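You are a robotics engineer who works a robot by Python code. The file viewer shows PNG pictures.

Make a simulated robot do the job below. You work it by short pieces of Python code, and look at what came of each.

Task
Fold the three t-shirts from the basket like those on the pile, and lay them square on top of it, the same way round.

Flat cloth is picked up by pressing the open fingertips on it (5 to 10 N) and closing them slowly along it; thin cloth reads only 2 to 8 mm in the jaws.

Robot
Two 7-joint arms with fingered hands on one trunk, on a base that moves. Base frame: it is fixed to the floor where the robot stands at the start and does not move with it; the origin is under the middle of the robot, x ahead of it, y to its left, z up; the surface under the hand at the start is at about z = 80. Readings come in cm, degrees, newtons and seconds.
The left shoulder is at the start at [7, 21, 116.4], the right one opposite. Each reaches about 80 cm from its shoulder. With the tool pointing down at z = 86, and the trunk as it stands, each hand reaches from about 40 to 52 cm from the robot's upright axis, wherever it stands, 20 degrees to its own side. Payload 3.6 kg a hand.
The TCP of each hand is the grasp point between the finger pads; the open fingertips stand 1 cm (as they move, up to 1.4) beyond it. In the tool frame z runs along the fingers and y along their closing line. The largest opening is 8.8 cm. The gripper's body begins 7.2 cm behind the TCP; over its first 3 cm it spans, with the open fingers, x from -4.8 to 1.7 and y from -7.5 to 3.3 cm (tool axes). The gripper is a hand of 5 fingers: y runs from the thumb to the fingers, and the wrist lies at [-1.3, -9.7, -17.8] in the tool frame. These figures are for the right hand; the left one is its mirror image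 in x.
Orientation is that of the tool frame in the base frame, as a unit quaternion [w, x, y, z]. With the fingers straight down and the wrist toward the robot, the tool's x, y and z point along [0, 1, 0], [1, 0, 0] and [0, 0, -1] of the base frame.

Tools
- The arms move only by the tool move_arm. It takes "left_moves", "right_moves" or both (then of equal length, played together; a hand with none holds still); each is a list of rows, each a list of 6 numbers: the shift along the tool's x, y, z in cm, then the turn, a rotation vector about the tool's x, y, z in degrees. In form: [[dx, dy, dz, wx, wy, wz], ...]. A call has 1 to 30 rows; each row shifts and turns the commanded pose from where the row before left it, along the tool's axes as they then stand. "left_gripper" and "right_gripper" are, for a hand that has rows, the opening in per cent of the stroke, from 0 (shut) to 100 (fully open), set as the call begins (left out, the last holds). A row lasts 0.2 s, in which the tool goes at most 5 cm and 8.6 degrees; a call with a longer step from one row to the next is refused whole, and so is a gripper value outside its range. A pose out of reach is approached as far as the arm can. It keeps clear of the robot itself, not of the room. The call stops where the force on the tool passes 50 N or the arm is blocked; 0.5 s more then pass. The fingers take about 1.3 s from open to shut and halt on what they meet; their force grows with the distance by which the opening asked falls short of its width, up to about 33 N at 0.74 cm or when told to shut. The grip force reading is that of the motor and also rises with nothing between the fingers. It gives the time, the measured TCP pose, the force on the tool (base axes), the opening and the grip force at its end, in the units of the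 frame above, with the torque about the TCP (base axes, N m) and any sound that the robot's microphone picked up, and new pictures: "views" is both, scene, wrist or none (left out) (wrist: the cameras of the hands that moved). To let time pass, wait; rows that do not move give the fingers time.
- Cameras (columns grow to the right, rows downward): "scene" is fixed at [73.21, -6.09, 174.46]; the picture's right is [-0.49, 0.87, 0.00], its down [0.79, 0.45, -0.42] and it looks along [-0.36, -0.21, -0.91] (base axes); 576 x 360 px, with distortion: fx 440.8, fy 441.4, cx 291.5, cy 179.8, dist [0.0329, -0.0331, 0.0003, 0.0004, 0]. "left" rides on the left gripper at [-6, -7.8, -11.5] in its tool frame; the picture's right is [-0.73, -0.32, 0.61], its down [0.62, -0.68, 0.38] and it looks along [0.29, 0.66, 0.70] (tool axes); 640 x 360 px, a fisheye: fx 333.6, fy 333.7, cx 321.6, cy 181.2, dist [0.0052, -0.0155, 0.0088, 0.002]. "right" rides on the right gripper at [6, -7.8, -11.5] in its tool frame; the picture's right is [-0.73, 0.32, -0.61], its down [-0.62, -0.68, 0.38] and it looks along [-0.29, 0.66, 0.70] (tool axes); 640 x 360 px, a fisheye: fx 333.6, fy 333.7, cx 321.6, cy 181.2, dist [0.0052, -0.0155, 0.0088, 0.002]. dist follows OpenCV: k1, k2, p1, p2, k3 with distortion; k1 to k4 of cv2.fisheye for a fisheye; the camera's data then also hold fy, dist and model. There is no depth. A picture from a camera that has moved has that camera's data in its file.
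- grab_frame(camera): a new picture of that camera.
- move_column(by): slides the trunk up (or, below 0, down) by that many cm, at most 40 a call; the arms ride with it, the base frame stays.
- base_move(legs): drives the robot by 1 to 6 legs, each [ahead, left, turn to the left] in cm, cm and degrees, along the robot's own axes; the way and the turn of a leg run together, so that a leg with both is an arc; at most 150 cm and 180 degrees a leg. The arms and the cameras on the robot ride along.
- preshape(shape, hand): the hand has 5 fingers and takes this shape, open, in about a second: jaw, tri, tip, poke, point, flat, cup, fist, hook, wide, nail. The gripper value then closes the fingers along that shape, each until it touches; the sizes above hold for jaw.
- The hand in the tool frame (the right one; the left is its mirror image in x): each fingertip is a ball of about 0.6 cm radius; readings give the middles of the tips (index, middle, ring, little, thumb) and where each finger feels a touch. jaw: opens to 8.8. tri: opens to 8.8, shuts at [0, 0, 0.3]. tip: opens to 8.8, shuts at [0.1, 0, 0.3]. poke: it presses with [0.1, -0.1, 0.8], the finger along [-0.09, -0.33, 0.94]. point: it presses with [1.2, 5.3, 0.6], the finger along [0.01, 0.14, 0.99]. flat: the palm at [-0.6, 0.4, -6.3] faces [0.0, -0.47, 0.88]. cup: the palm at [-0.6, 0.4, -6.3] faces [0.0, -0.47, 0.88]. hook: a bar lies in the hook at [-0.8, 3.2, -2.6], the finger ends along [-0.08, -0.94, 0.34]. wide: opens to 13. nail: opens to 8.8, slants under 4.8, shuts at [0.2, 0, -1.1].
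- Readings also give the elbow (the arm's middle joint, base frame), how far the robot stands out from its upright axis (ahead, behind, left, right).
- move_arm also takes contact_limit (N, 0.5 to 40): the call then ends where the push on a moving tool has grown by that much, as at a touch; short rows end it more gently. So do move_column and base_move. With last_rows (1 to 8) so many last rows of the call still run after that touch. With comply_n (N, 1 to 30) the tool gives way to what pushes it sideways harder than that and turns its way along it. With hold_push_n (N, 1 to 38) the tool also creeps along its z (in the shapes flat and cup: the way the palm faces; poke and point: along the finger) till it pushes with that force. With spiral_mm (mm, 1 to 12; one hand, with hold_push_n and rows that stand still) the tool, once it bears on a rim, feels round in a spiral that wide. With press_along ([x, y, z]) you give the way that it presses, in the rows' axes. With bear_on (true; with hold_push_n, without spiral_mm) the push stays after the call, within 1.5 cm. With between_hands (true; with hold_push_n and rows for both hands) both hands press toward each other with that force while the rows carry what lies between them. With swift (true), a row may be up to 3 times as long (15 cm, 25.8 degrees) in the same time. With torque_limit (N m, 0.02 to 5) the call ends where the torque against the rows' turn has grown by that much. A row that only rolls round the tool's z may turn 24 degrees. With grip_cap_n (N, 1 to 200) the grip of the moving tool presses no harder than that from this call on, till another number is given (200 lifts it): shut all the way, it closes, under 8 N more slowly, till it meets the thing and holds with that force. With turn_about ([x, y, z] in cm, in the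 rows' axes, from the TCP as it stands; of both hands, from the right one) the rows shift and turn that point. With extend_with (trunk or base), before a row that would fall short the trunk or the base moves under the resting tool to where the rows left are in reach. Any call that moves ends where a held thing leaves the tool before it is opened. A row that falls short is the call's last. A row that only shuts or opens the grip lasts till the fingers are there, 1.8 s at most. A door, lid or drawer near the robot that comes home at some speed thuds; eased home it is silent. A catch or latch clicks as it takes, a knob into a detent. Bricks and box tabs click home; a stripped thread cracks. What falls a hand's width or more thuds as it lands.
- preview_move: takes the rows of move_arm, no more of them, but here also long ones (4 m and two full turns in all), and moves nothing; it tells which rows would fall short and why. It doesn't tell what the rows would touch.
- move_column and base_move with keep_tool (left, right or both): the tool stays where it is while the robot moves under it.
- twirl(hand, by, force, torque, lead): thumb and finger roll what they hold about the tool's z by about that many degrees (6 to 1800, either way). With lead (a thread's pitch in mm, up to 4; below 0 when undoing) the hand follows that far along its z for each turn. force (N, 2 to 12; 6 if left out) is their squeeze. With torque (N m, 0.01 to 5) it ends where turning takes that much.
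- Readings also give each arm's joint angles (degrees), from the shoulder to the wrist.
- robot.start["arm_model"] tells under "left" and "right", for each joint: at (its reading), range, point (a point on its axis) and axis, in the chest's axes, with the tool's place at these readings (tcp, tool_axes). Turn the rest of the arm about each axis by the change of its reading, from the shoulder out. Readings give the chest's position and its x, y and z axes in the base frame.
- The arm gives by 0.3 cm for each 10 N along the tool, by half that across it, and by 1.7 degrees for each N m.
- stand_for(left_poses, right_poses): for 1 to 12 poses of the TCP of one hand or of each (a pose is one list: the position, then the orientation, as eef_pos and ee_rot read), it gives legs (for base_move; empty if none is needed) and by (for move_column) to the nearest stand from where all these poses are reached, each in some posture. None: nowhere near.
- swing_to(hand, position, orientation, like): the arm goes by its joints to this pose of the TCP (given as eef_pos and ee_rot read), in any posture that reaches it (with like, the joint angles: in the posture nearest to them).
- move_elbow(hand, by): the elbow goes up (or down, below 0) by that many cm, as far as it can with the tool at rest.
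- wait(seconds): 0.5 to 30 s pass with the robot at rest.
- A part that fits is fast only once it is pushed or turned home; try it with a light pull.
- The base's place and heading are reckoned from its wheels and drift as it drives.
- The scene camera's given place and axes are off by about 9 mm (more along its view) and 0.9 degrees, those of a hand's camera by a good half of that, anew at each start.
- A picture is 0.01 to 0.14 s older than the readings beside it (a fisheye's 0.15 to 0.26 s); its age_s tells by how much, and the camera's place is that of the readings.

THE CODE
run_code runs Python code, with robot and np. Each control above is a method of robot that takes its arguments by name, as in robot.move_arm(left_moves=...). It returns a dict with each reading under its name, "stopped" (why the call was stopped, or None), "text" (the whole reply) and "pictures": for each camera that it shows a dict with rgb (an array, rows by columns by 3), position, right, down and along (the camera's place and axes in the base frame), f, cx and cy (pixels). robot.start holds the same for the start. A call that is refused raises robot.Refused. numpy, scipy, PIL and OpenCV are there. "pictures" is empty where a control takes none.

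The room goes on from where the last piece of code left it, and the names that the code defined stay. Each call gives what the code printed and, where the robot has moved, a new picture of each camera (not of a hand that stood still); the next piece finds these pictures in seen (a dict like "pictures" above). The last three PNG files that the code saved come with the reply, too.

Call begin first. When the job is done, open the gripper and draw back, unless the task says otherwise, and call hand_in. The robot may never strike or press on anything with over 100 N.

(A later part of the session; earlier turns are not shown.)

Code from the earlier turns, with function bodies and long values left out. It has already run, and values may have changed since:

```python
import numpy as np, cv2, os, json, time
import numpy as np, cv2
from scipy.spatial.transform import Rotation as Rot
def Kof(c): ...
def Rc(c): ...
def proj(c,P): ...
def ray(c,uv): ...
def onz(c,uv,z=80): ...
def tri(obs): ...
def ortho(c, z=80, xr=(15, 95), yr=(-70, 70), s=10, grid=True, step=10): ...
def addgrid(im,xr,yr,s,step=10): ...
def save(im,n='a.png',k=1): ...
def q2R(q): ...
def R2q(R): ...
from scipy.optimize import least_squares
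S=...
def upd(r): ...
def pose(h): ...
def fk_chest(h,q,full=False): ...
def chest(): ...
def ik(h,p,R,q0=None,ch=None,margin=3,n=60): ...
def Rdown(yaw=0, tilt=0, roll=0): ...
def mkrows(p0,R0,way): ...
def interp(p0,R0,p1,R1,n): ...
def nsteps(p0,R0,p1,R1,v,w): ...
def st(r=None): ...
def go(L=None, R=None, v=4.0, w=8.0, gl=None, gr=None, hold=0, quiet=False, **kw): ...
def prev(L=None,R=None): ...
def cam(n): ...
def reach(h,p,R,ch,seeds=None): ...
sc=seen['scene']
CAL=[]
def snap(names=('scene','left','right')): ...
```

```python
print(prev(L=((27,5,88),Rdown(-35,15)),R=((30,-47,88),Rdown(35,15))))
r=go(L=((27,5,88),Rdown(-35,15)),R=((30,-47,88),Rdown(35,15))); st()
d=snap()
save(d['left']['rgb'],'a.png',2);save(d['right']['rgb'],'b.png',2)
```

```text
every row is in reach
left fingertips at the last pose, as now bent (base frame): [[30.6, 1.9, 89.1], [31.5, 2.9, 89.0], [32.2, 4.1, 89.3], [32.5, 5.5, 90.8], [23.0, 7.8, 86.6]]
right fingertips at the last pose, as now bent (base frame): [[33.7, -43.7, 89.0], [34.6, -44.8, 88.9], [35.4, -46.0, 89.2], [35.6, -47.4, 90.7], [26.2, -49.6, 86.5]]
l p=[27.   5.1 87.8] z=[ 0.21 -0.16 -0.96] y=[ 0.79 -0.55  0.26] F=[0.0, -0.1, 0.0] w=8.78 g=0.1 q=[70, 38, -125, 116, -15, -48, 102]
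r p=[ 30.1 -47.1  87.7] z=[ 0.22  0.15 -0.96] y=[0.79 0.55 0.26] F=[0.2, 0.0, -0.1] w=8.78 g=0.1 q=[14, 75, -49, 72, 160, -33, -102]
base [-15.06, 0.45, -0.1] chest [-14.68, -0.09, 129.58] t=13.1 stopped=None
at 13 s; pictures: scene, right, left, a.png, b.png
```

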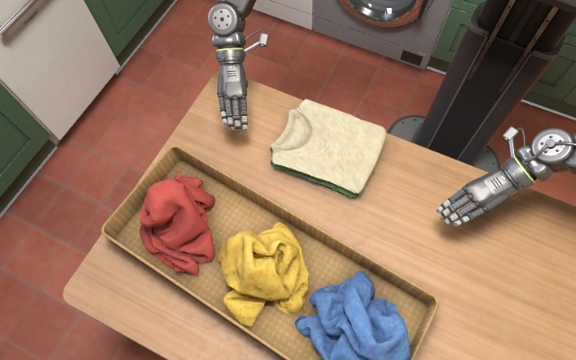

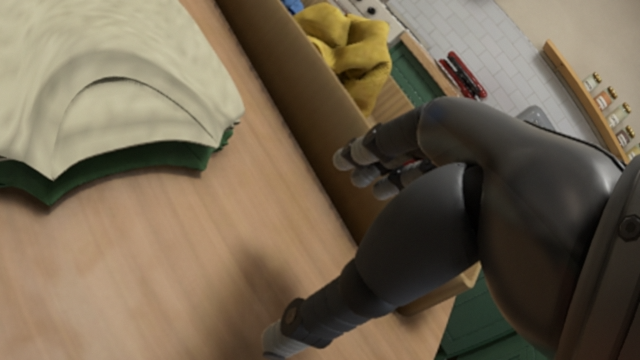

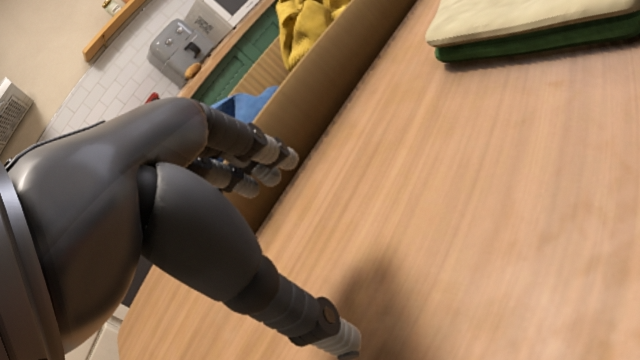

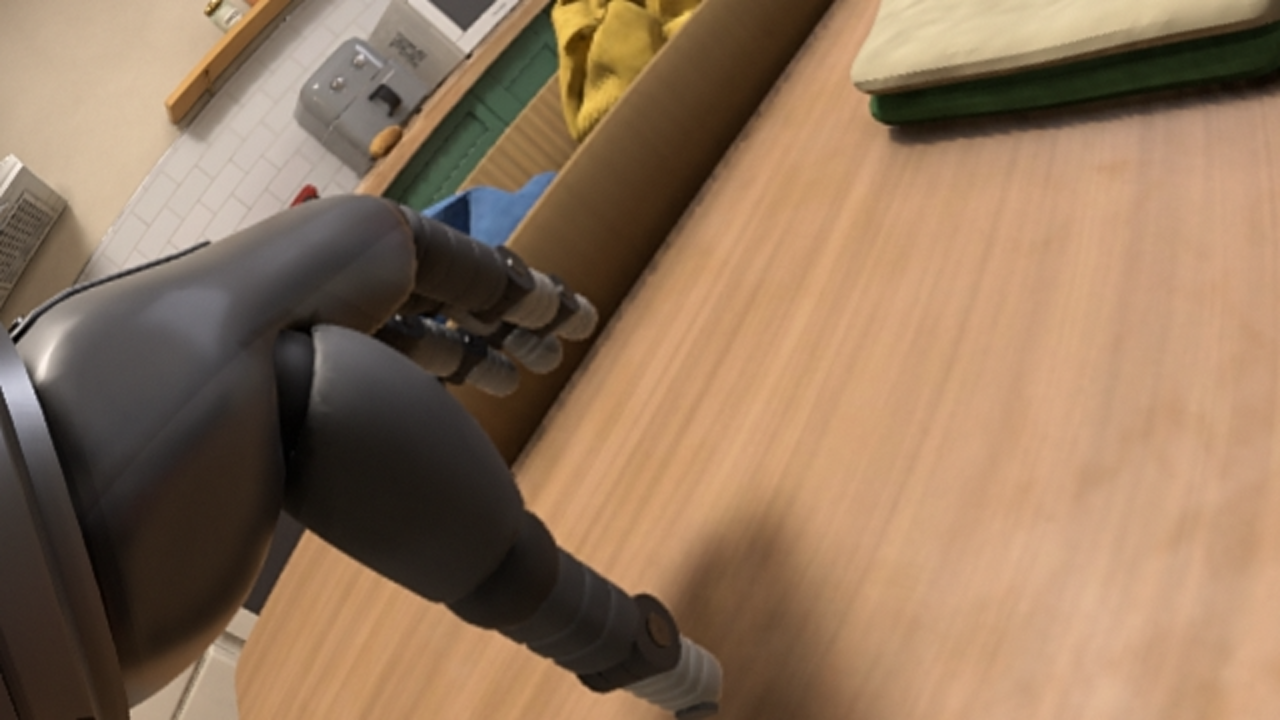

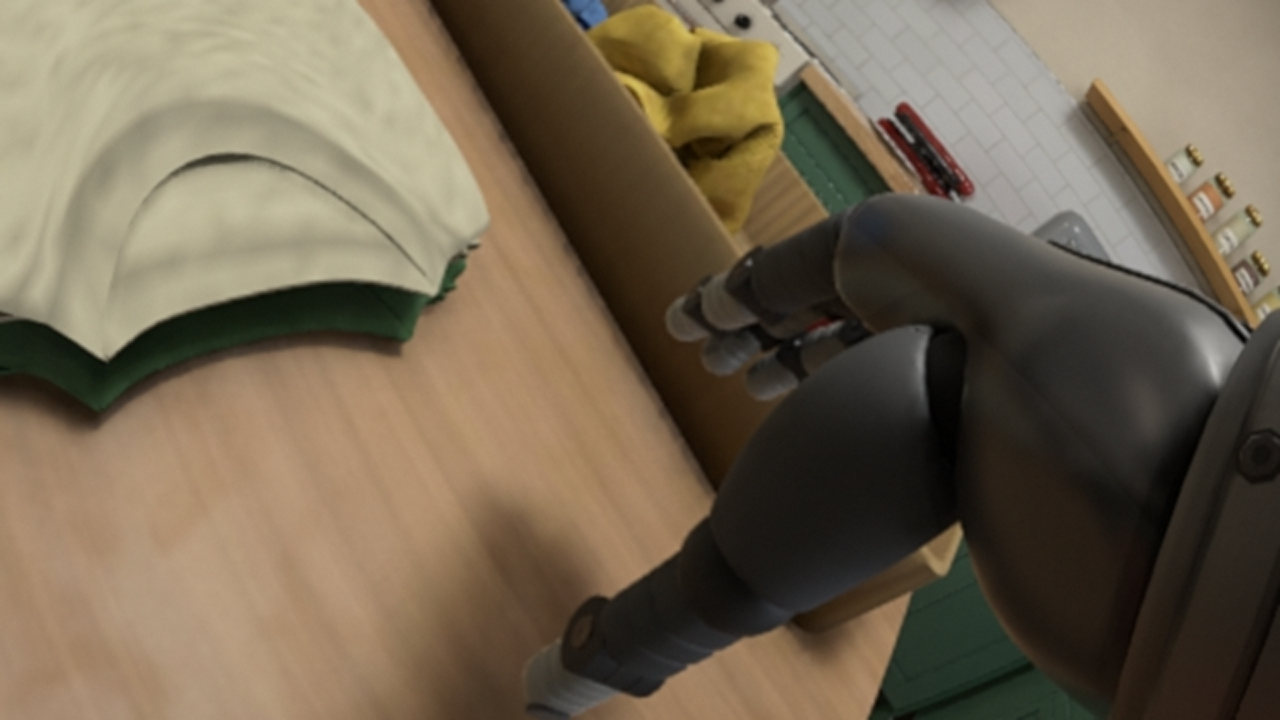

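```python
r=go(L=((30,10,86),Rdown(0)),R=((30,-48,86),Rdown(0))); st()
d=snap()
def touch(h,dist=8,lim=3,step=0.4):
    p,R=pose(h); dz=R.T@np.array([0,0,-step])
    rows=[[float(x) for x in dz]+[0,0,0]]*min(30,int(round(dist/step)))
    r=upd(robot.move_arm(**{h+'_moves':rows},contact_limit=lim)); return r
r=touch('left'); print(r['text'])
r=touch('right'); st(); print(S['right_fingertips'])
d=snap()
```

```text
l p=[29.9 10.  86.2] z=[ 0.  0. -1.] y=[ 1. -0.  0.] F=[0.0, 0.3, -0.2] w=8.78 g=0.0 q=[71, 34, -118, 110, 17, -67, 107]
r p=[ 30.1 -47.8  86.3] z=[-0. -0. -1.] y=[ 1. -0. -0.] F=[-0.2, 0.4, 0.4] w=8.78 g=0.2 q=[4, 74, -35, 88, 59, -24, 19]
base [-15.06, 0.45, -0.1] chest [-14.76, -0.13, 129.35] t=15.5 stopped=None
clock: 19.2
left_eef_pos: [30.08, 10.05, 80.91]
left_ee_rot: [0.001, 0.708, 0.706, 0.005]
left_contact_force: [-1.1, 0.3, 0.7]
left_ft_torque: [0.0, -0.06, -0.01]
left_gripper_width: 8.77
left_grasp_force: 0.1
left_shape: jaw
left_fingertips: [[-0.47, 4.88, 0.21], [0.93, 4.98, 0.29], [2.34, 5.06, 0.05], [3.61, 4.86, -1.64], [-0.04, -4.99, 0.1]]
left_touch: [-, [0.76, 5.28, 1.02], -, -, -]
left_joint angles: [64.6, 30.4, -119.3, 100.8, 11.6, -62.5, 109.7]
left_elbow: [16.26, 34.69, 116.11]
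right_eef_pos: [30.07, -47.84, 86.23]
right_ee_rot: [0.0, 0.707, 0.707, -0.001]
right_contact_force: [-0.5, -0.6, 0.1]
right_ft_torque: [0.0, -0.02, 0.02]
right_gripper_width: 8.78
right_grasp_force: 0.0
right_shape: jaw
right_fingertips: [[0.53, 4.84, 0.22], [-0.92, 4.94, 0.22], [-2.26, 4.94, -0.04], [-3.6, 4.83, -1.55], [0.06, -4.98, 0.08]]
right_joint angles: [4.3, 74.0, -35.1, 88.2, 59.3, -24.1, 18.9]
right_elbow: [-4.88, -50.06, 119.15]
left joints allow a turn about the tool's z of: [360.0, -90.0]
trunk travel left (down, up): [-82.9, 11.1]
robot x, y, heading: [-15.06, 0.45, -0.1]
stands out: [51.4, 26.7, 41.6, 57.0]
chest position: [-14.75, -0.14, 129.34]
chest axes: [[1.0, 0.0013, -0.0023], [-0.0013, 1.0, 0.0013], [0.0023, -0.0013, 1.0]]
stopped in row 16 (left hand): the force on the tool changed by as much as was asked; the commanded pose now lies on the row's line, as far along as the tool got
l p=[30.  10.1 80.9] z=[ 0.  0. -1.] y=[ 1. -0.  0.] F=[0.3, -0.1, 1.1] w=8.76 g=0.1 q=[65, 30, -119, 101, 12, -62, 110]
r p=[ 30.  -47.9  80.9] z=[ 0. -0. -1.] y=[1. 0. 0.] F=[-0.8, -0.8, 0.3] w=8.78 g=0.0 q=[7, 66, -38, 78, 60, -21, 11]
base [-15.06, 0.45, -0.1] chest [-14.79, -0.13, 129.35] t=22.8 stopped=stopped in row 16 (right hand): the force on the tool changed by as much as was asked; the commanded pose now lies on the row's line, as far along as the tool got
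[[0.53, 4.84, 0.22], [-0.92, 4.94, 0.22], [-2.26, 4.94, -0.04], [-3.6, 4.83, -1.55], [0.06, -4.98, 0.08]]
at 23 s; pictures: scene, right, left
```

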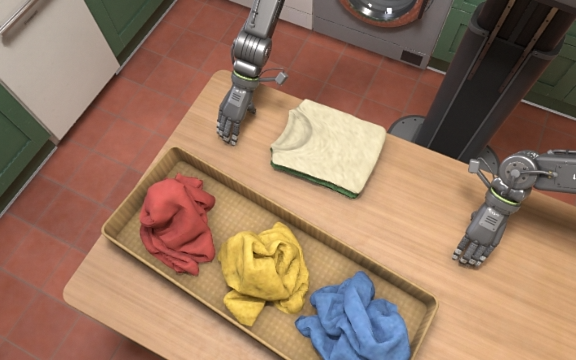

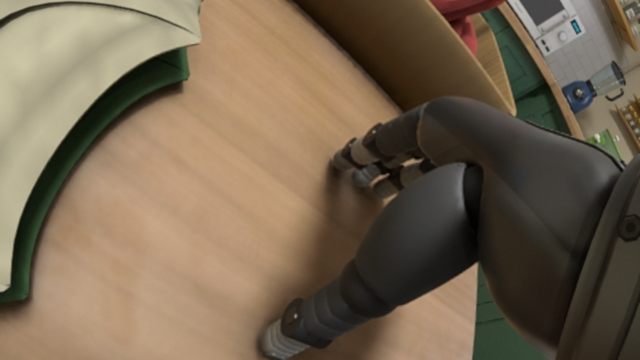

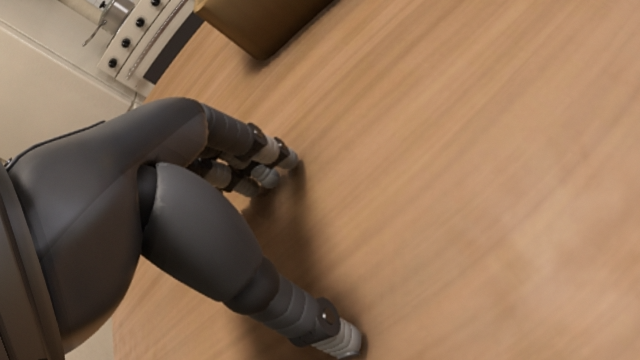

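```python
def tipsW(h,s=None):
    s=s or S
    p=np.array(s[h+'_eef_pos']); R=q2R(s[h+'_ee_rot']); return p+np.array(s[h+'_fingertips'])@R.T
def cropv(im,uv,r=24,k=8,marks=None,col=(255,0,0)):
    u,v=int(round(uv[0])),int(round(uv[1]))
    pad=cv2.copyMakeBorder(im,r,r,r,r,cv2.BORDER_CONSTANT)
    cr=cv2.resize(pad[v:v+2*r,u:u+2*r],None,fx=k,fy=k,interpolation=cv2.INTER_CUBIC)
    if marks is not None:
        for m in marks: cv2.circle(cr,(int((m[0]-u+r+.5)*k),int((m[1]-v+r+.5)*k)),3,col,-1)
    return cr
rowsim=[]
for h in('left','right'):
    row=[]
    for d in CAL:
        T=tipsW(h,d['S']); uv=proj(d['scene'],T)
        row.append(cropv(d['scene']['rgb'],uv[1],24,8,uv))
    rowsim.append(np.hstack(row))
save(np.vstack(rowsim),'a.png')
row=[]
for h in('left','right'):
    d=CAL[-1]; T=tipsW(h,d['S']); uv=proj(d[h],T)
    row+= [cropv(d[h]['rgb'],uv[0],50,4,uv),cropv(d[h]['rgb'],uv[4],50,4,uv)]
save(np.hstack(row),'b.png')
```

```text
at 23 s; pictures: a.png, b.png
```

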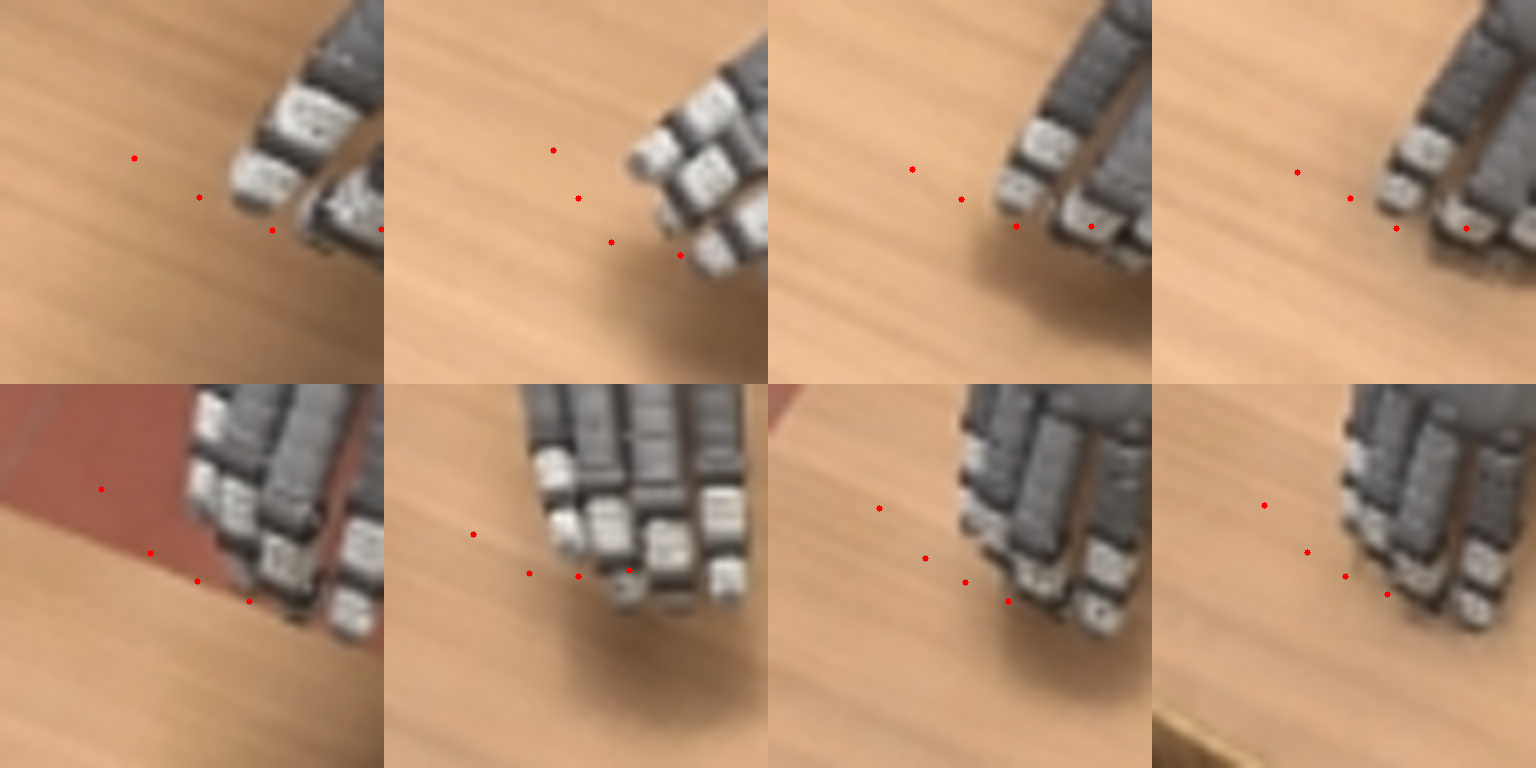

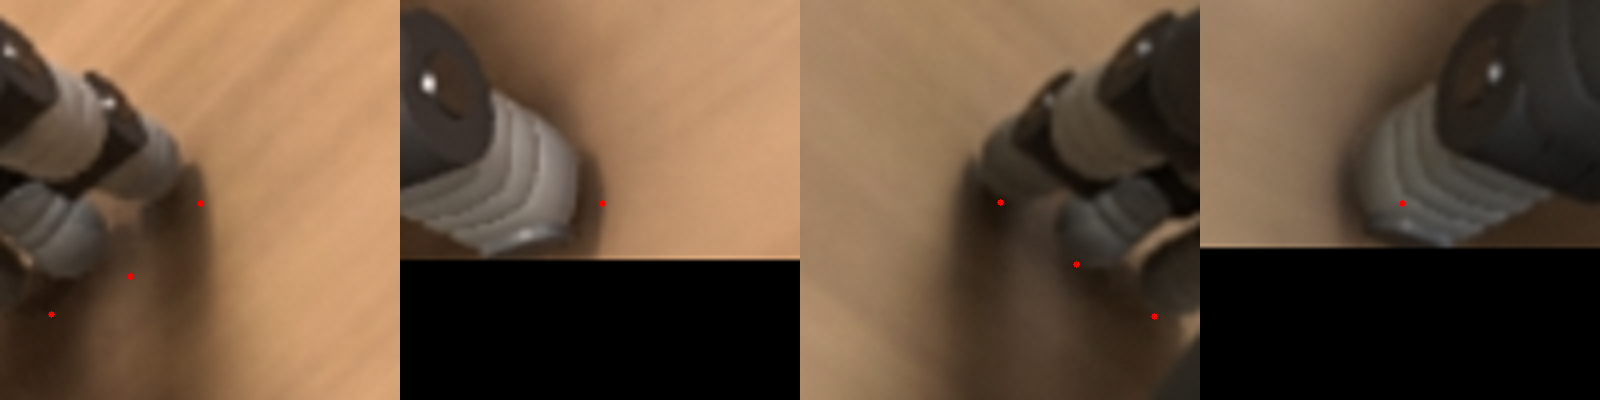

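```python
go(L=((30,10,95),None),R=((30,-48,95),None))
poses=[(((36,22,100),Rdown(-25,0)),((30,-42,102),Rdown(20,0))),
       (((42,8,105),Rdown(-20,-10)),((42,-38,103),Rdown(10,-10))),
       (((34,-2,103),Rdown(-45,-10)),((50,-30,102),Rdown(0,10))),
       (((45,5,118),Rdown(0,10)),((45,-25,118),Rdown(0,10))),
       (((34,26,95),Rdown(0,0)),((36,-8,98),Rdown(0,0))),
       (((38,30,108),Rdown(-30,0)),((30,-20,104),Rdown(25,0)))]
for L,R in poses:
    t=prev(L=L,R=R)
    print(t.split('\n')[0][:200])
    go(L=L,R=R); robot.wait(seconds=0.5); upd(robot.wait(seconds=0.5)); snap()
st()
rowsim=[]
for h in('left','right'):
    row=[]
    for d in CAL[4:]:
        T=tipsW(h,d['S']); uv=proj(d['scene'],T)
        row.append(cropv(d['scene']['rgb'],uv[0]+[12,3],16,8,[uv[0]+[12,3]]))
    rowsim.append(np.hstack(row))
save(np.vstack(rowsim),'a.png')
save(np.vstack([np.hstack([d['left']['rgb'],d['right']['rgb']]) for d in CAL[4:]]),'b.png',0.6)
```

```text
every row is in reach
every row is in reach
every row is in reach
every row is in reach
every row is in reach
every row is in reach
l p=[ 37.9  30.1 107.9] z=[ 0.  0. -1.] y=[ 0.87 -0.5  -0.  ] F=[-0.6, 0.0, 0.9] w=8.77 g=0.0 q=[108, 70, -119, 106, 89, -40, 6]
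r p=[ 30.1 -20.3 104.2] z=[-0.  0. -1.] y=[ 0.9   0.43 -0.  ] F=[-0.2, 0.3, -0.5] w=8.79 g=0.0 q=[92, 70, -107, 129, 53, -49, 48]
base [-15.06, 0.45, -0.1] chest [-14.61, 0.09, 129.23] t=43.6 stopped=None
Traceback (most recent call last):
  File "code12", line 21, in <module>
    save(np.vstack(rowsim),'a.png')
         ~~~~~~~~~^^^^^^^^
ValueError: all the input array dimensions except for the concatenation axis must match exactly, but along dimension 1, the array at index 0 has size 1288 and the array at index 1 has size 1536
at 44 s; pictures: scene, right, left
```

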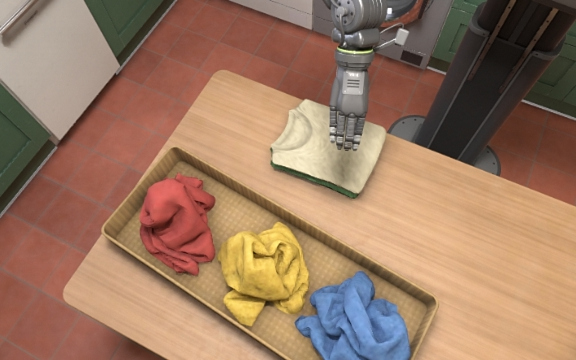

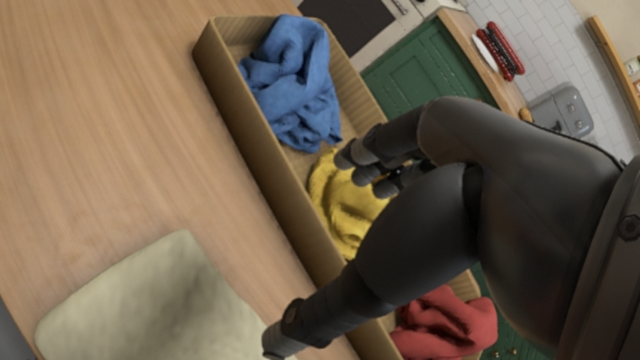

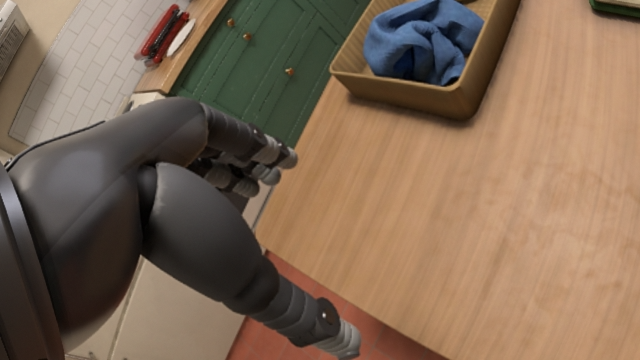

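```python
def cropv(im,uv,r=24,k=8,marks=None,col=(255,0,0)):
    u,v=int(round(uv[0])),int(round(uv[1]))
    M=np.array([[k,0,(-u+r+.5)*k-.5],[0,k,(-v+r+.5)*k-.5]],float)
    cr=cv2.warpAffine(im,M,(2*r*k,2*r*k),flags=cv2.INTER_CUBIC)
    if marks is not None:
        for m in marks: cv2.circle(cr,(int((m[0]-u+r+.5)*k),int((m[1]-v+r+.5)*k)),3,col,-1)
    return cr
rowsim=[]
for h in('left','right'):
    row=[]
    for d in CAL[4:]:
        T=tipsW(h,d['S']); uv=proj(d['scene'],T)
        row.append(cropv(d['scene']['rgb'],uv[0]+[12,3],16,8,[uv[0]+[12,3]]))
    rowsim.append(np.hstack(row))
save(np.vstack(rowsim),'a.png')
# hand masks
MASK={}
for h in('left','right'):
    A=np.stack([d[h]['rgb'].astype(float) for d in CAL]); sat=(A.max(-1)-A.min(-1)); m=(np.median(sat,0)<28)&(np.percentile(A.mean(-1),80,axis=0)<125)
    m=cv2.morphologyEx(m.astype(np.uint8),cv2.MORPH_OPEN,np.ones((7,7)))
    MASK[h]=cv2.dilate(m,np.ones((25,25)))
save(np.hstack([CAL[-1][h]['rgb']*(1-MASK[h][...,None]) for h in('left','right')]),'b.png')
sift=cv2.SIFT_create(contrastThreshold=0.015)
F=[]
for i,d in enumerate(CAL):
    for h in('left','right'):
        g=cv2.cvtColor(d[h]['rgb'],cv2.COLOR_RGB2GRAY); kp,de=sift.detectAndCompute(g,(1-MASK[h])*255)
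        F.append((i,h,np.array([k.pt for k in kp]),de))
g=np.median(np.stack([cv2.cvtColor(d['scene']['rgb'],cv2.COLOR_RGB2GRAY) for d in CAL]),0).astype(np.uint8)
kp,de=sift.detectAndCompute(g,None); F.append((0,'scene',np.array([k.pt for k in kp]),de))
bf=cv2.BFMatcher(); MT=[]
for a in range(len(F)):
    for b in range(a+1,len(F)):
        ms=[m for m,n in bf.knnMatch(F[a][3],F[b][3],k=2) if m.distance<0.72*n.distance]
        if not ms: continue
        ca,cb=CAL[F[a][0]][F[a][1]],CAL[F[b][0]][F[b][1]]
        ua=F[a][2][[m.queryIdx for m in ms]]; ub=F[b][2][[m.trainIdx for m in ms]]
        ra,rb=ray(ca,ua),ray(cb,ub); t=cb['position']-ca['position']
        n=np.cross(t,ra); n/=np.linalg.norm(n,axis=1,keepdims=True); e=np.abs((n*rb).sum(1))
        ok=e<0.07
        if ok.sum()>=2: MT.append((a,b,ua[ok],ub[ok]))
print(len(MT),sum(len(m[2]) for m in MT),sum(len(m[2]) for m in MT if m[1]==len(F)-1))
```

```text
130 1976 96
at 44 s; pictures: a.png, b.png
```

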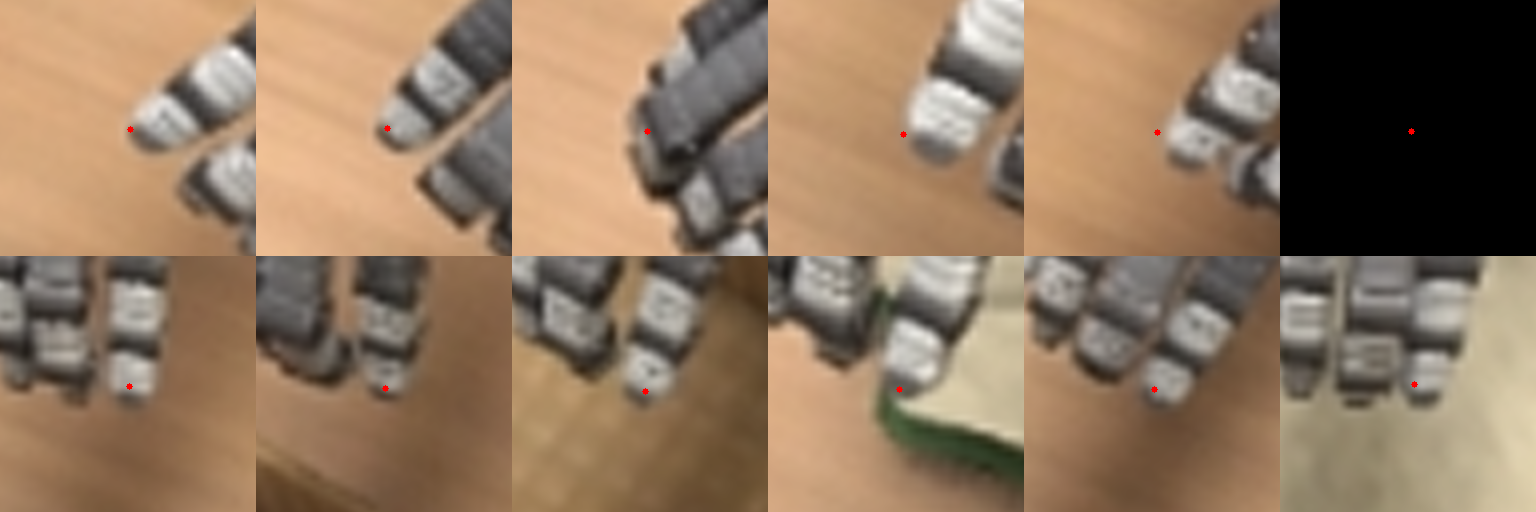

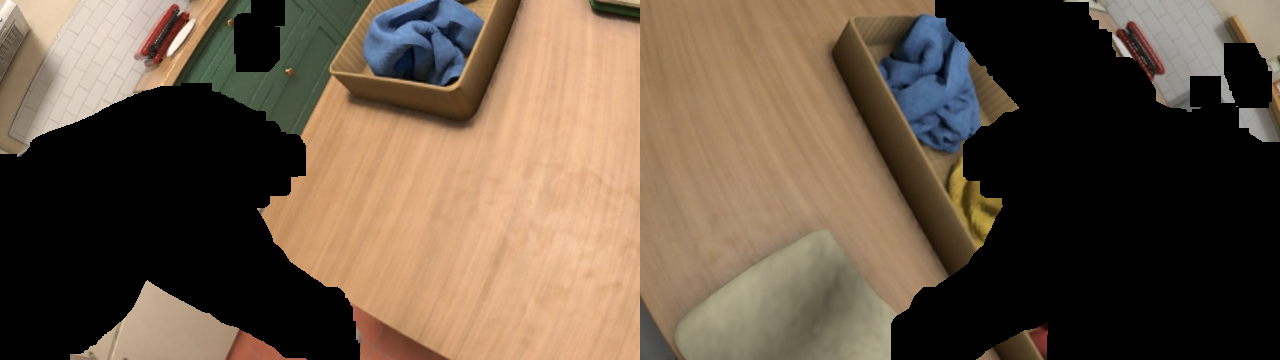

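```python
obsS=[]
for h,i,a,b in [('left',0,(134,158),(255,192)),('left',1,(553,150),(647,161)),('left',2,(912,169),(1016,196)),('left',3,(1297,172),(1398,195)),
                ('right',0,(249,601),(349,618)),('right',1,(629,570),(727,586)),('right',2,(1008,601),(1099,617)),('right',3,(1387,594),(1475,610))]:
    T=tipsW(h,CAL[i]['S'])[0]; obsS.append((T,proj(CAL[i]['scene'],T)+(np.array(b)-a)/8))
for h,i,a,b in [('left',4,(130,129),(155,128)),('left',5,(387,128),(402,128)),('left',7,(903,134),(938,132)),('left',8,(1157,132),(1190,142)),
                ('right',4,(129,386),(131,383)),('right',5,(385,388),(385,378)),('right',6,(645,391),(648,383)),('right',7,(899,389),(908,372)),('right',8,(1154,389),(1165,386)),('right',9,(1414,384),(1424,383))]:
    T=tipsW(h,CAL[i]['S'])[0]; obsS.append((T,proj(CAL[i]['scene'],T)+[12,3]+(np.array(b)-a)/8))
obsH=[]
for h,j,a,b in [('left',0,(200,203),(148,170)),('left',1,(130,276),(68,242)),('left',4,(602,203),(530,190)),('right',0,(1000,202),(1015,165)),('right',1,(1076,264),(1095,232)),('right',4,(1402,203),(1405,190))]:
    T=tipsW(h,CAL[3]['S'])[j]; obsH.append((h,T,proj(CAL[3][h],T)+(np.array(b)-a)/4))
def corr(c,x):
    c=dict(c); R=Rc(c); c['position']=np.array(c['position'])+R.T@x[:3]
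    R2=Rot.from_rotvec(np.radians(x[3:])).as_matrix()@R
    c['right'],c['down'],c['along']=R2; return c
IX={'scene':0,'left':6,'right':12}
def camray(c,uv): return ray(c,uv)@Rc(c).T
MTc=[(a,b,camray(CAL[F[a][0]][F[a][1]],ua),camray(CAL[F[b][0]][F[b][1]],ub)) for a,b,ua,ub in MT]
def res(x,parts=False):
    cs=[corr(CAL[f[0]][f[1]],x[IX[f[1]]:IX[f[1]]+6]) for f in F]; o=[]
    for a,b,qa,qb in MTc:
        ra,rb=qa@Rc(cs[a]),qb@Rc(cs[b]); t=cs[b]['position']-cs[a]['position']; t/=np.linalg.norm(t)
        na=np.cross(t,ra); nb=np.cross(t,rb)
        o.append(333*(na*rb).sum(1)/np.sqrt((na**2).sum(1)+(nb**2).sum(1)+1e-4))
    o=np.concatenate(o)
    s=np.concatenate([proj(cs[-1],T)-uv for T,uv in obsS])
    hh=np.concatenate([proj(corr(CAL[3][h],x[IX[h]:IX[h]+6]),T)-uv for h,T,uv in obsH])
    if parts: return o,s,hh
    return np.r_[o*0.7,s*1.5,hh*0.6,x*1.0]
x=np.zeros(18)
for fs in(5,2,1):
    x=least_squares(res,x,loss='cauchy',f_scale=fs).x
o,s,hh=res(x,True); print(np.round(x.reshape(3,6),2)); print(np.median(abs(o)),np.round(s,1),np.round(hh,1))
XC=x.copy()
def fix(c,n): return corr(c,XC[IX[n]:IX[n]+6])
def cam(n): return fix(robot.grab_frame(camera=n)['pictures'][n],n)
A=ortho(fix(CAL[3]['scene'],'scene'),80,(5,85),(-65,45),8)
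B=ortho(fix(CAL[9]['left'],'left'),80,(5,85),(-65,45),8)
C=ortho(fix(CAL[4]['right'],'right'),80,(5,85),(-65,45),8)
save(A,'a.png');save(B,'b.png');save(C,'c.png')
```

```text
[[-0.6   0.   -0.   -0.25  1.19  0.12]
 [ 1.02  0.29  0.26  0.16  0.59  0.43]
 [-0.16  0.43  0.12 -0.05 -0.33  0.26]]
0.6288115468302697 [ 0.4 -1.1  1.4  1.1  0.5 -0.4  0.6  0.1 -0.1 -0.1 -0.2  0.   0.7  0.
  0.9 -0.   0.5  0.9  0.2  0.1 -1.   0.3 -0.1 -0.1  0.3 -0.5  0.7  0.1
  0.3 -0.2  0.3  1.1 -0.6 -0.3 -0.6 -0.9] [-2.5  1.6  0.3  2.  -5.9 -0.1 -2.4  1.4 -3.5  0.6  0.1 -4.8]
at 44 s; pictures: a.png, b.png, c.png
```

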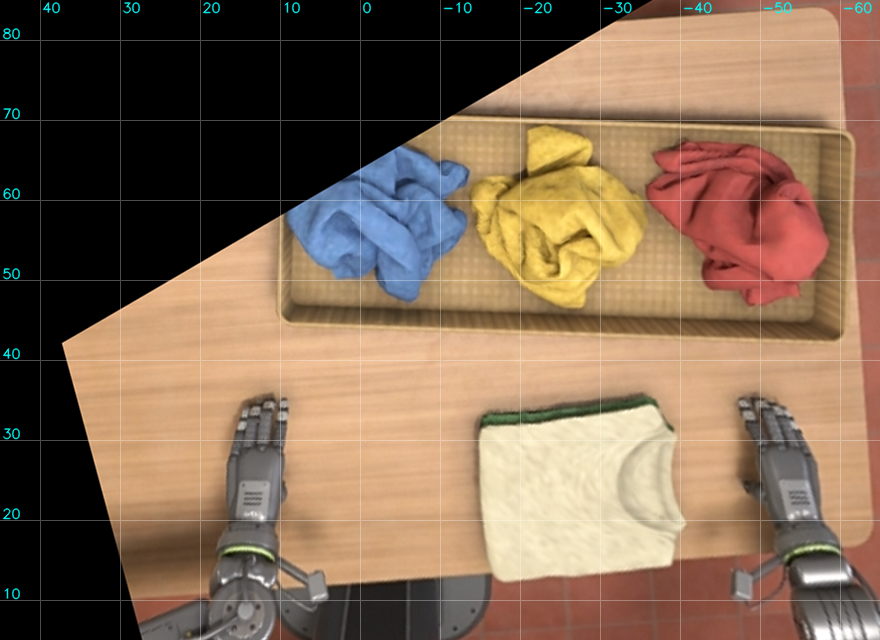

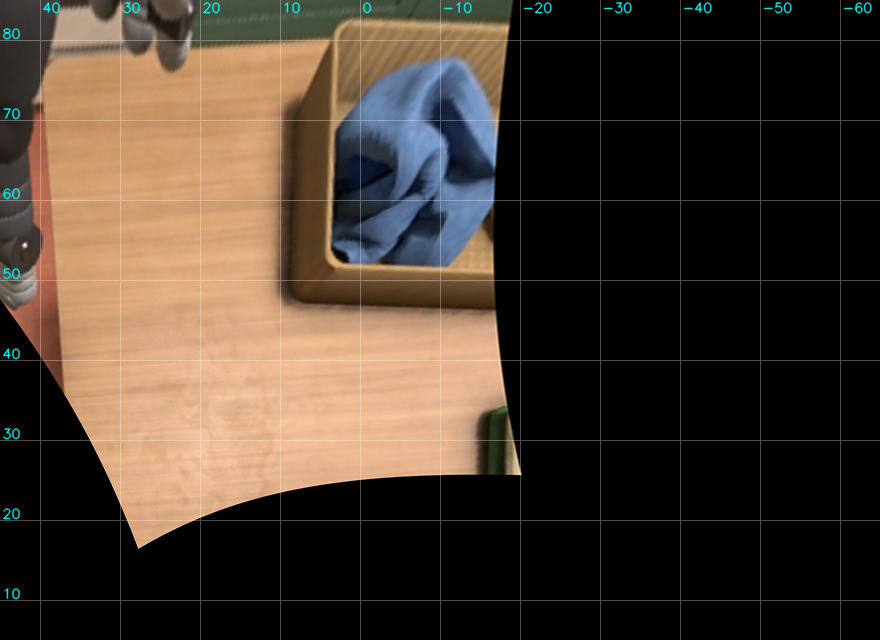

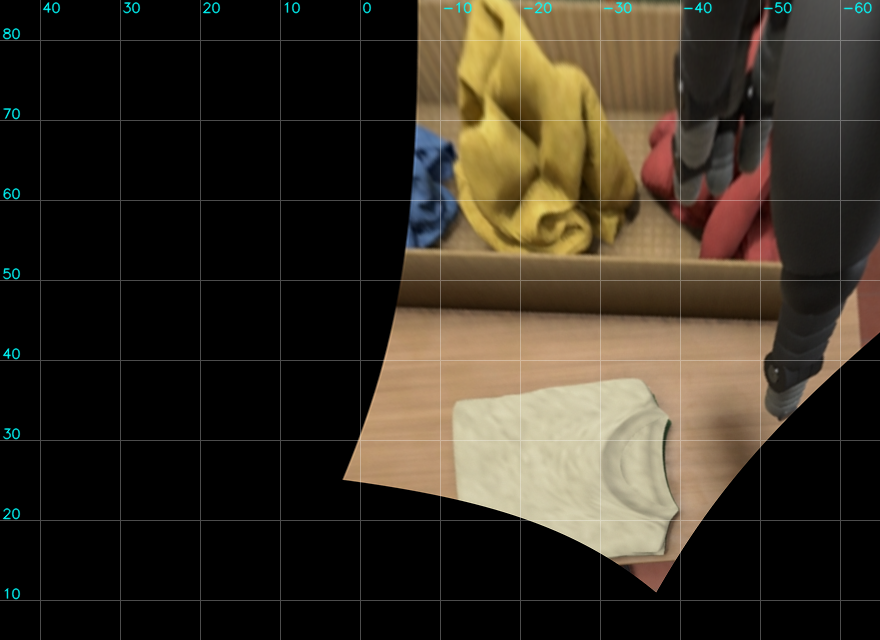

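```python
def o2uv(c,x,y,z=80): return proj(c,np.array([x,y,z]))
cs=fix(CAL[3]['scene'],'scene'); cr=fix(CAL[4]['right'],'right'); cl=fix(CAL[9]['left'],'left')
print('collar near tip',tri([(cs,o2uv(cs,19.5,-40.6)),(cr,o2uv(cr,21.2,-39.8))]))
print('collar far tip',tri([(cs,o2uv(cs,30.6,-39.6)),(cr,o2uv(cr,32.6,-38.7))]))
print('corner',tri([(cs,o2uv(cs,31.6,-15.0)),(cr,o2uv(cr,34.8,-11.7))]))
print('rim',tri([(cs,o2uv(cs,45.0,10.0)),(cl,o2uv(cl,52.2,3.7))]))
SC0=cs
save(np.hstack([ortho(cs,83,(8,42),(-45,-10),20,step=5),ortho(fix(CAL[0]['right'],'right'),83,(8,42),(-45,-10),20,step=5)]),'a.png')
```

```text
collar near tip (array([ 21.12076162, -39.68348852,  82.76839564]), [array([-0.4, -0. ]), array([-0.9, -0.4])])
collar far tip (array([ 31.71548447, -38.74535716,  82.46143327]), [array([-0., -0.]), array([0. , 0.1])])
corner (array([ 33.23404167, -14.70399248,  83.62484002]), [array([-0.2,  0. ]), array([-0.3, -0.1])])
rim (array([47.30614973,  8.6390639 , 87.67488871]), [array([-0. , -0.1]), array([-0.1,  0. ])])
at 44 s; pictures: a.png
```

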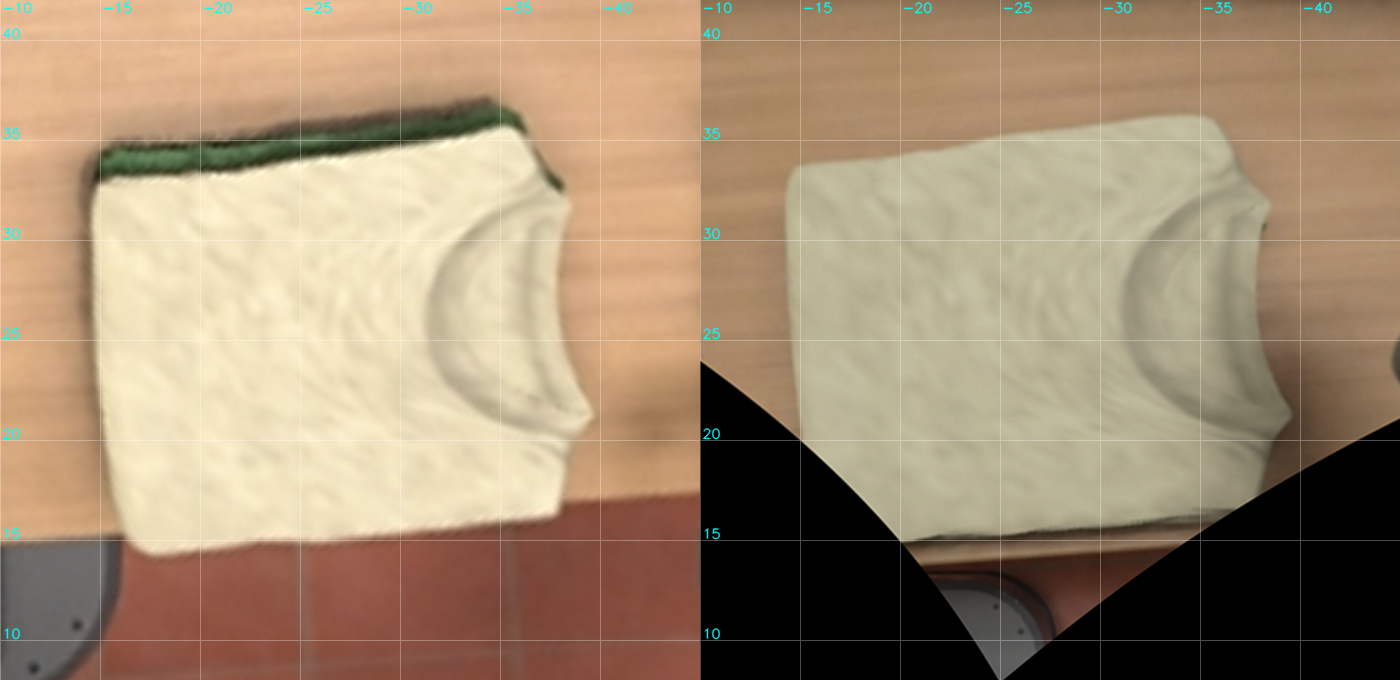

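```python
def aimpose(h,target,dist,yaw,tilt,roll=0,px=None):
    # TCP pose such that target is seen in the free part of the hand picture
    R=Rdown(yaw,tilt,roll); p0,R0=pose(h); c=cam(h)
    if px is None: px=(450,190) if h=='left' else (190,190)
    ct=R0.T@(c['position']-p0); rt=R0.T@ray(c,px)[0]
    return np.array(target)-R@(ct+rt*dist),R
print(aimpose('left',(58,-3,85),30,-20,0))
r=go(R=((28,-40,105),Rdown(0)))
r=upd(robot.move_column(by=-6))
L=aimpose('left',(58,-3,85),30,-20,0); print(prev(L=L))
go(L=L); st()
c1=cam('left'); save(c1['rgb'][:,250:],'a.png',3)
save(CAL[9]['right']['rgb'][:200,180:400],'b.png',4)
save(CAL[3]['scene']['rgb'][250:,270:440],'c.png',6)
```

```text
(array([ 54.23375321,   4.66443106, 100.81116272]), array([[ 0.34202014,  0.93969262,  0.        ],
       [ 0.93969262, -0.34202014,  0.        ],
       [ 0.        ,  0.        , -1.        ]]))
every row is in reach
left fingertips at the last pose, as now bent (base frame): [[58.9, 2.6, 100.5], [59.4, 3.9, 100.4], [59.9, 5.2, 100.7], [60.2, 6.5, 102.3], [49.7, 6.5, 100.6]]
l p=[ 54.5   4.7 100.6] z=[-0. -0. -1.] y=[ 0.94 -0.34  0.  ] F=[0.0, 0.4, 0.5] w=8.77 g=0.0 q=[95, 14, -110, 58, 85, -43, 32]
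r p=[ 28.  -39.8  98.6] z=[ 0.    0.01 -1.  ] y=[1. 0. 0.] F=[0.4, 0.7, -0.4] w=8.79 g=0.1 q=[94, 97, -107, 123, 60, -47, 38]
base [-15.06, 0.45, -0.1] chest [-14.72, 0.04, 123.32] t=49.4 stopped=None
at 49 s; pictures: scene, right, left, a.png, b.png, c.png
```

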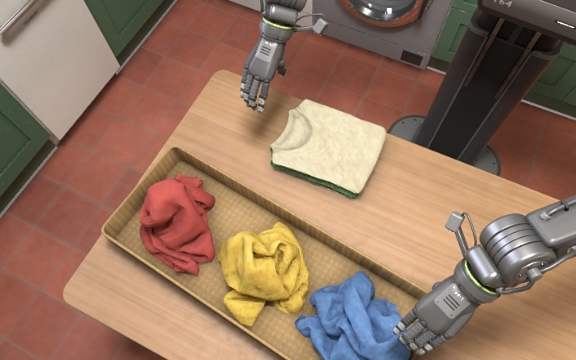

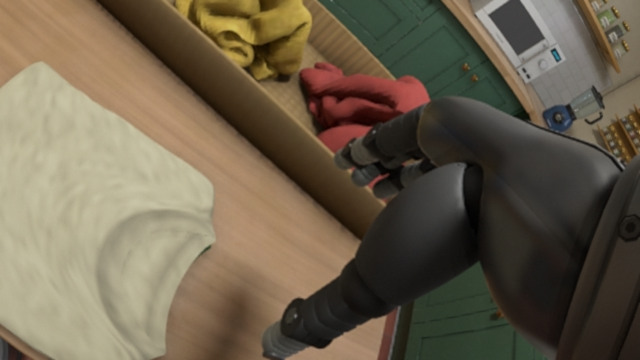

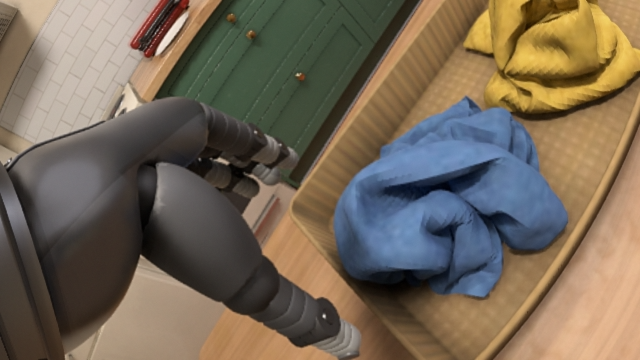

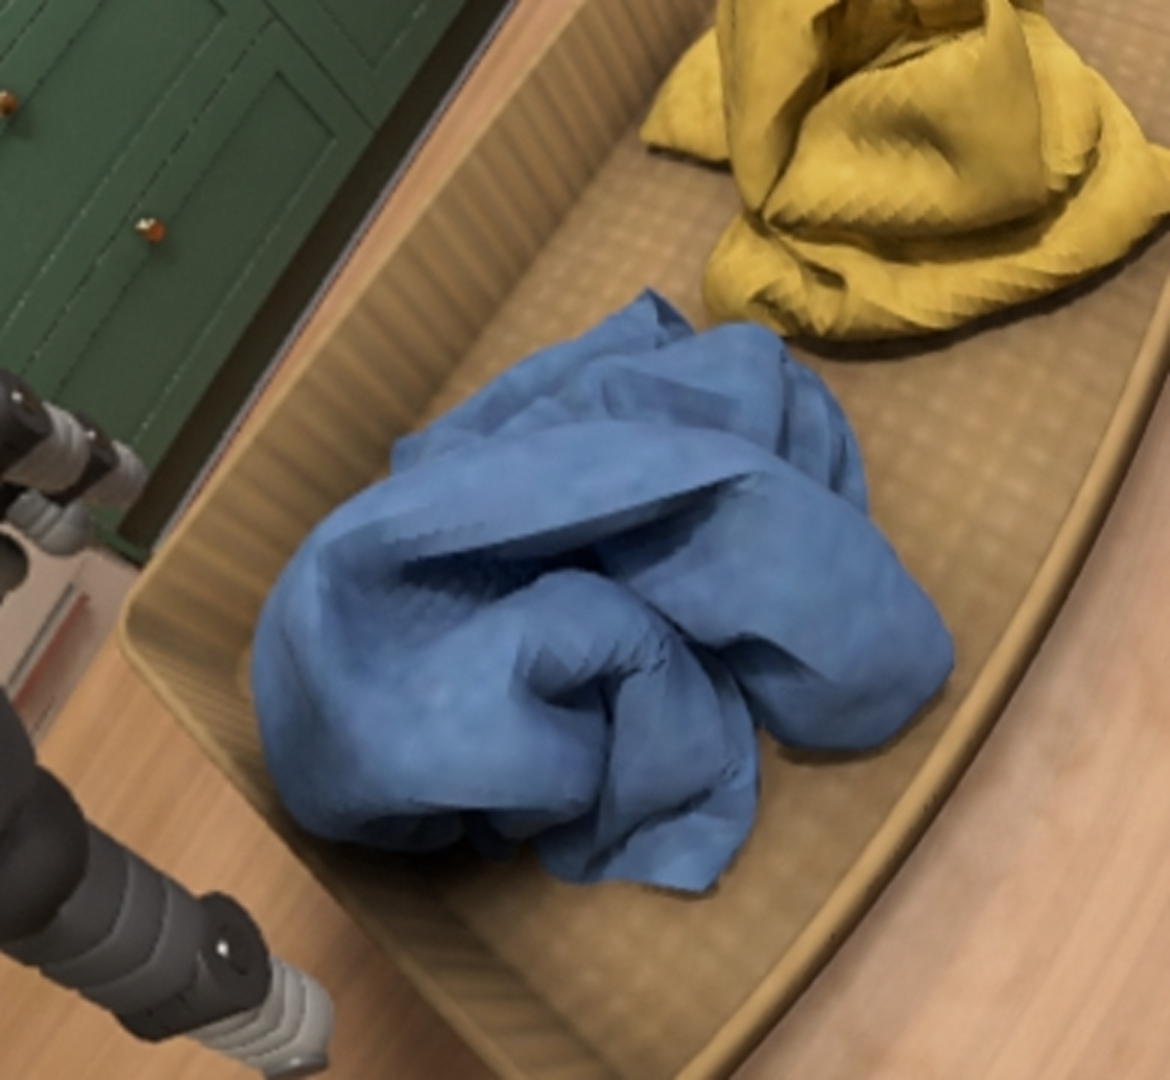

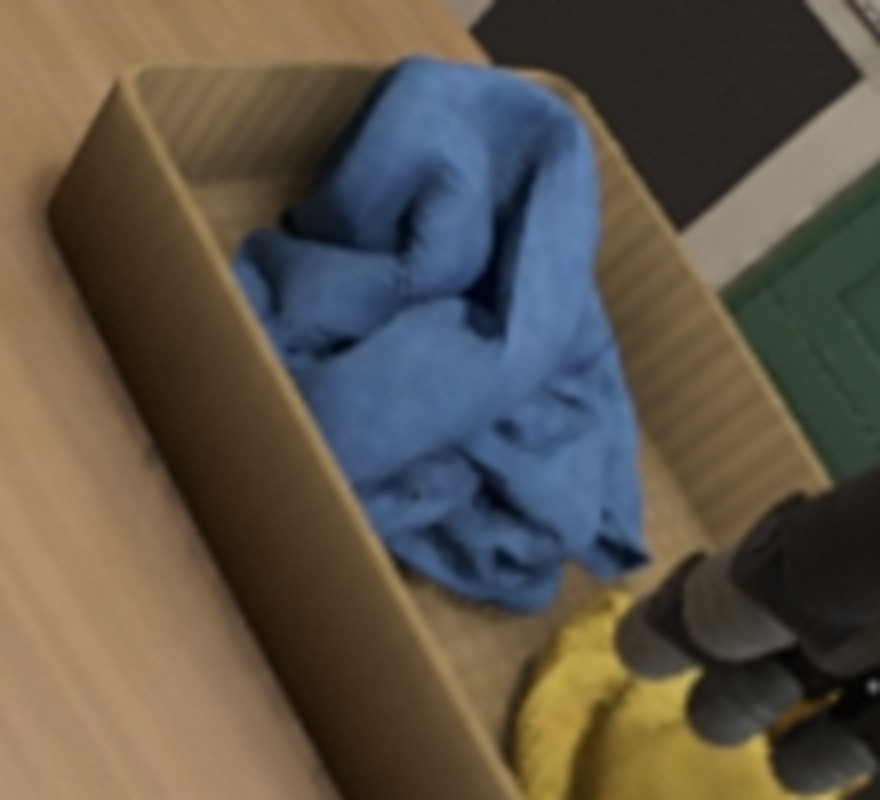

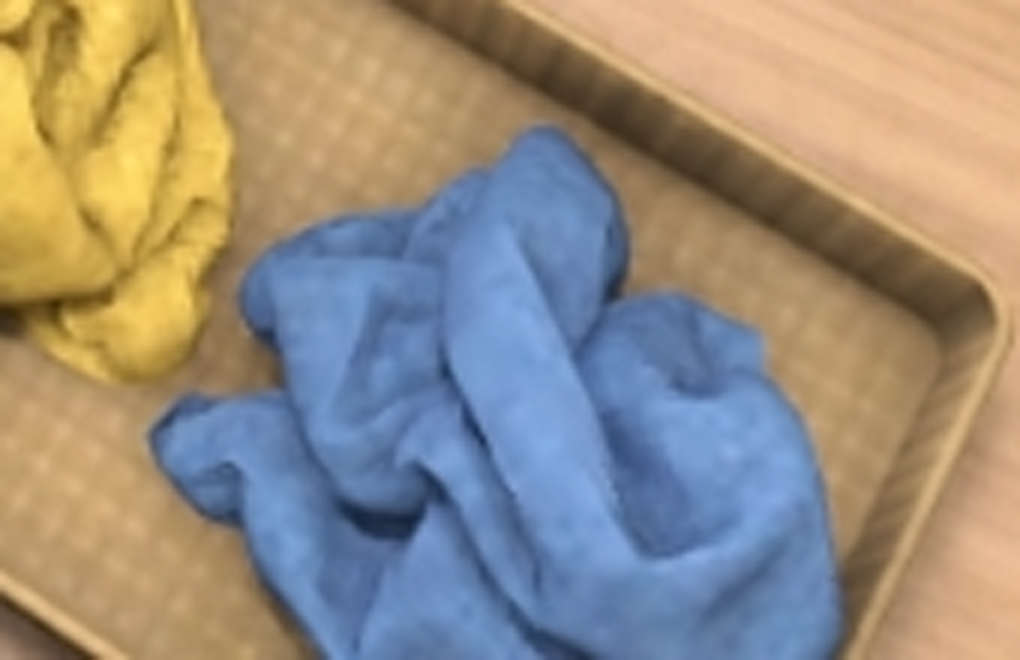

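```python
cs=fix(CAL[3]['scene'],'scene')
print(tri([(cs,(270+510/6,250+230/6)),(c1,(250+755/3,478/3))]))
r=go(R=((28,-40,108),Rdown(0)))
r=upd(robot.move_column(by=-5))
Rg=Rdown(-35,8)
print(prev(L=[((57,-3,97),Rg),((57,-3,84),Rg)]))
go(L=((57,-3,95),Rg)); t=time.time()
r=touch('left',10,5,0.5); st(); print(time.time()-t, S.get('left_touch'))
```

```text
(array([53.64362163, -5.9751122 , 89.56315299]), [array([0., 0.]), array([ 0.1, -0.1])])
left hand would fall short: row 2 (row 2: the arm is stretched; short by 2.0 cm and 0.0 degrees; the last pose is in reach with the trunk moved by -5.0 cm; with extend_with the robot looks for a place from which the rows are in reach)
left fingertips at the last pose, as now bent (base frame): [[60.7, -6.1, 84.4], [61.6, -5.0, 84.4], [62.3, -3.8, 84.7], [62.7, -2.5, 86.2], [52.9, 0.0, 83.1]]
l p=[57.1 -2.8 85.5] z=[ 0.11 -0.08 -0.99] y=[ 0.81 -0.56  0.14] F=[-0.3, -0.7, 0.0] w=8.77 g=0.1 q=[74, -11, -89, 9, 102, -32, -26]
r p=[ 28.1 -39.8 103. ] z=[-0.   -0.01 -1.  ] y=[ 1. -0. -0.] F=[-0.3, 0.1, -0.6] w=8.79 g=0.0 q=[103, 98, -96, 125, 74, -64, 31]
base [-15.06, 0.45, -0.1] chest [-14.69, -0.04, 118.2] t=58.3 stopped=None
21.159003973007202 [None, [0.69, 5.02, 1.02], None, None, None]
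at 58 s; pictures: scene, right, left
```

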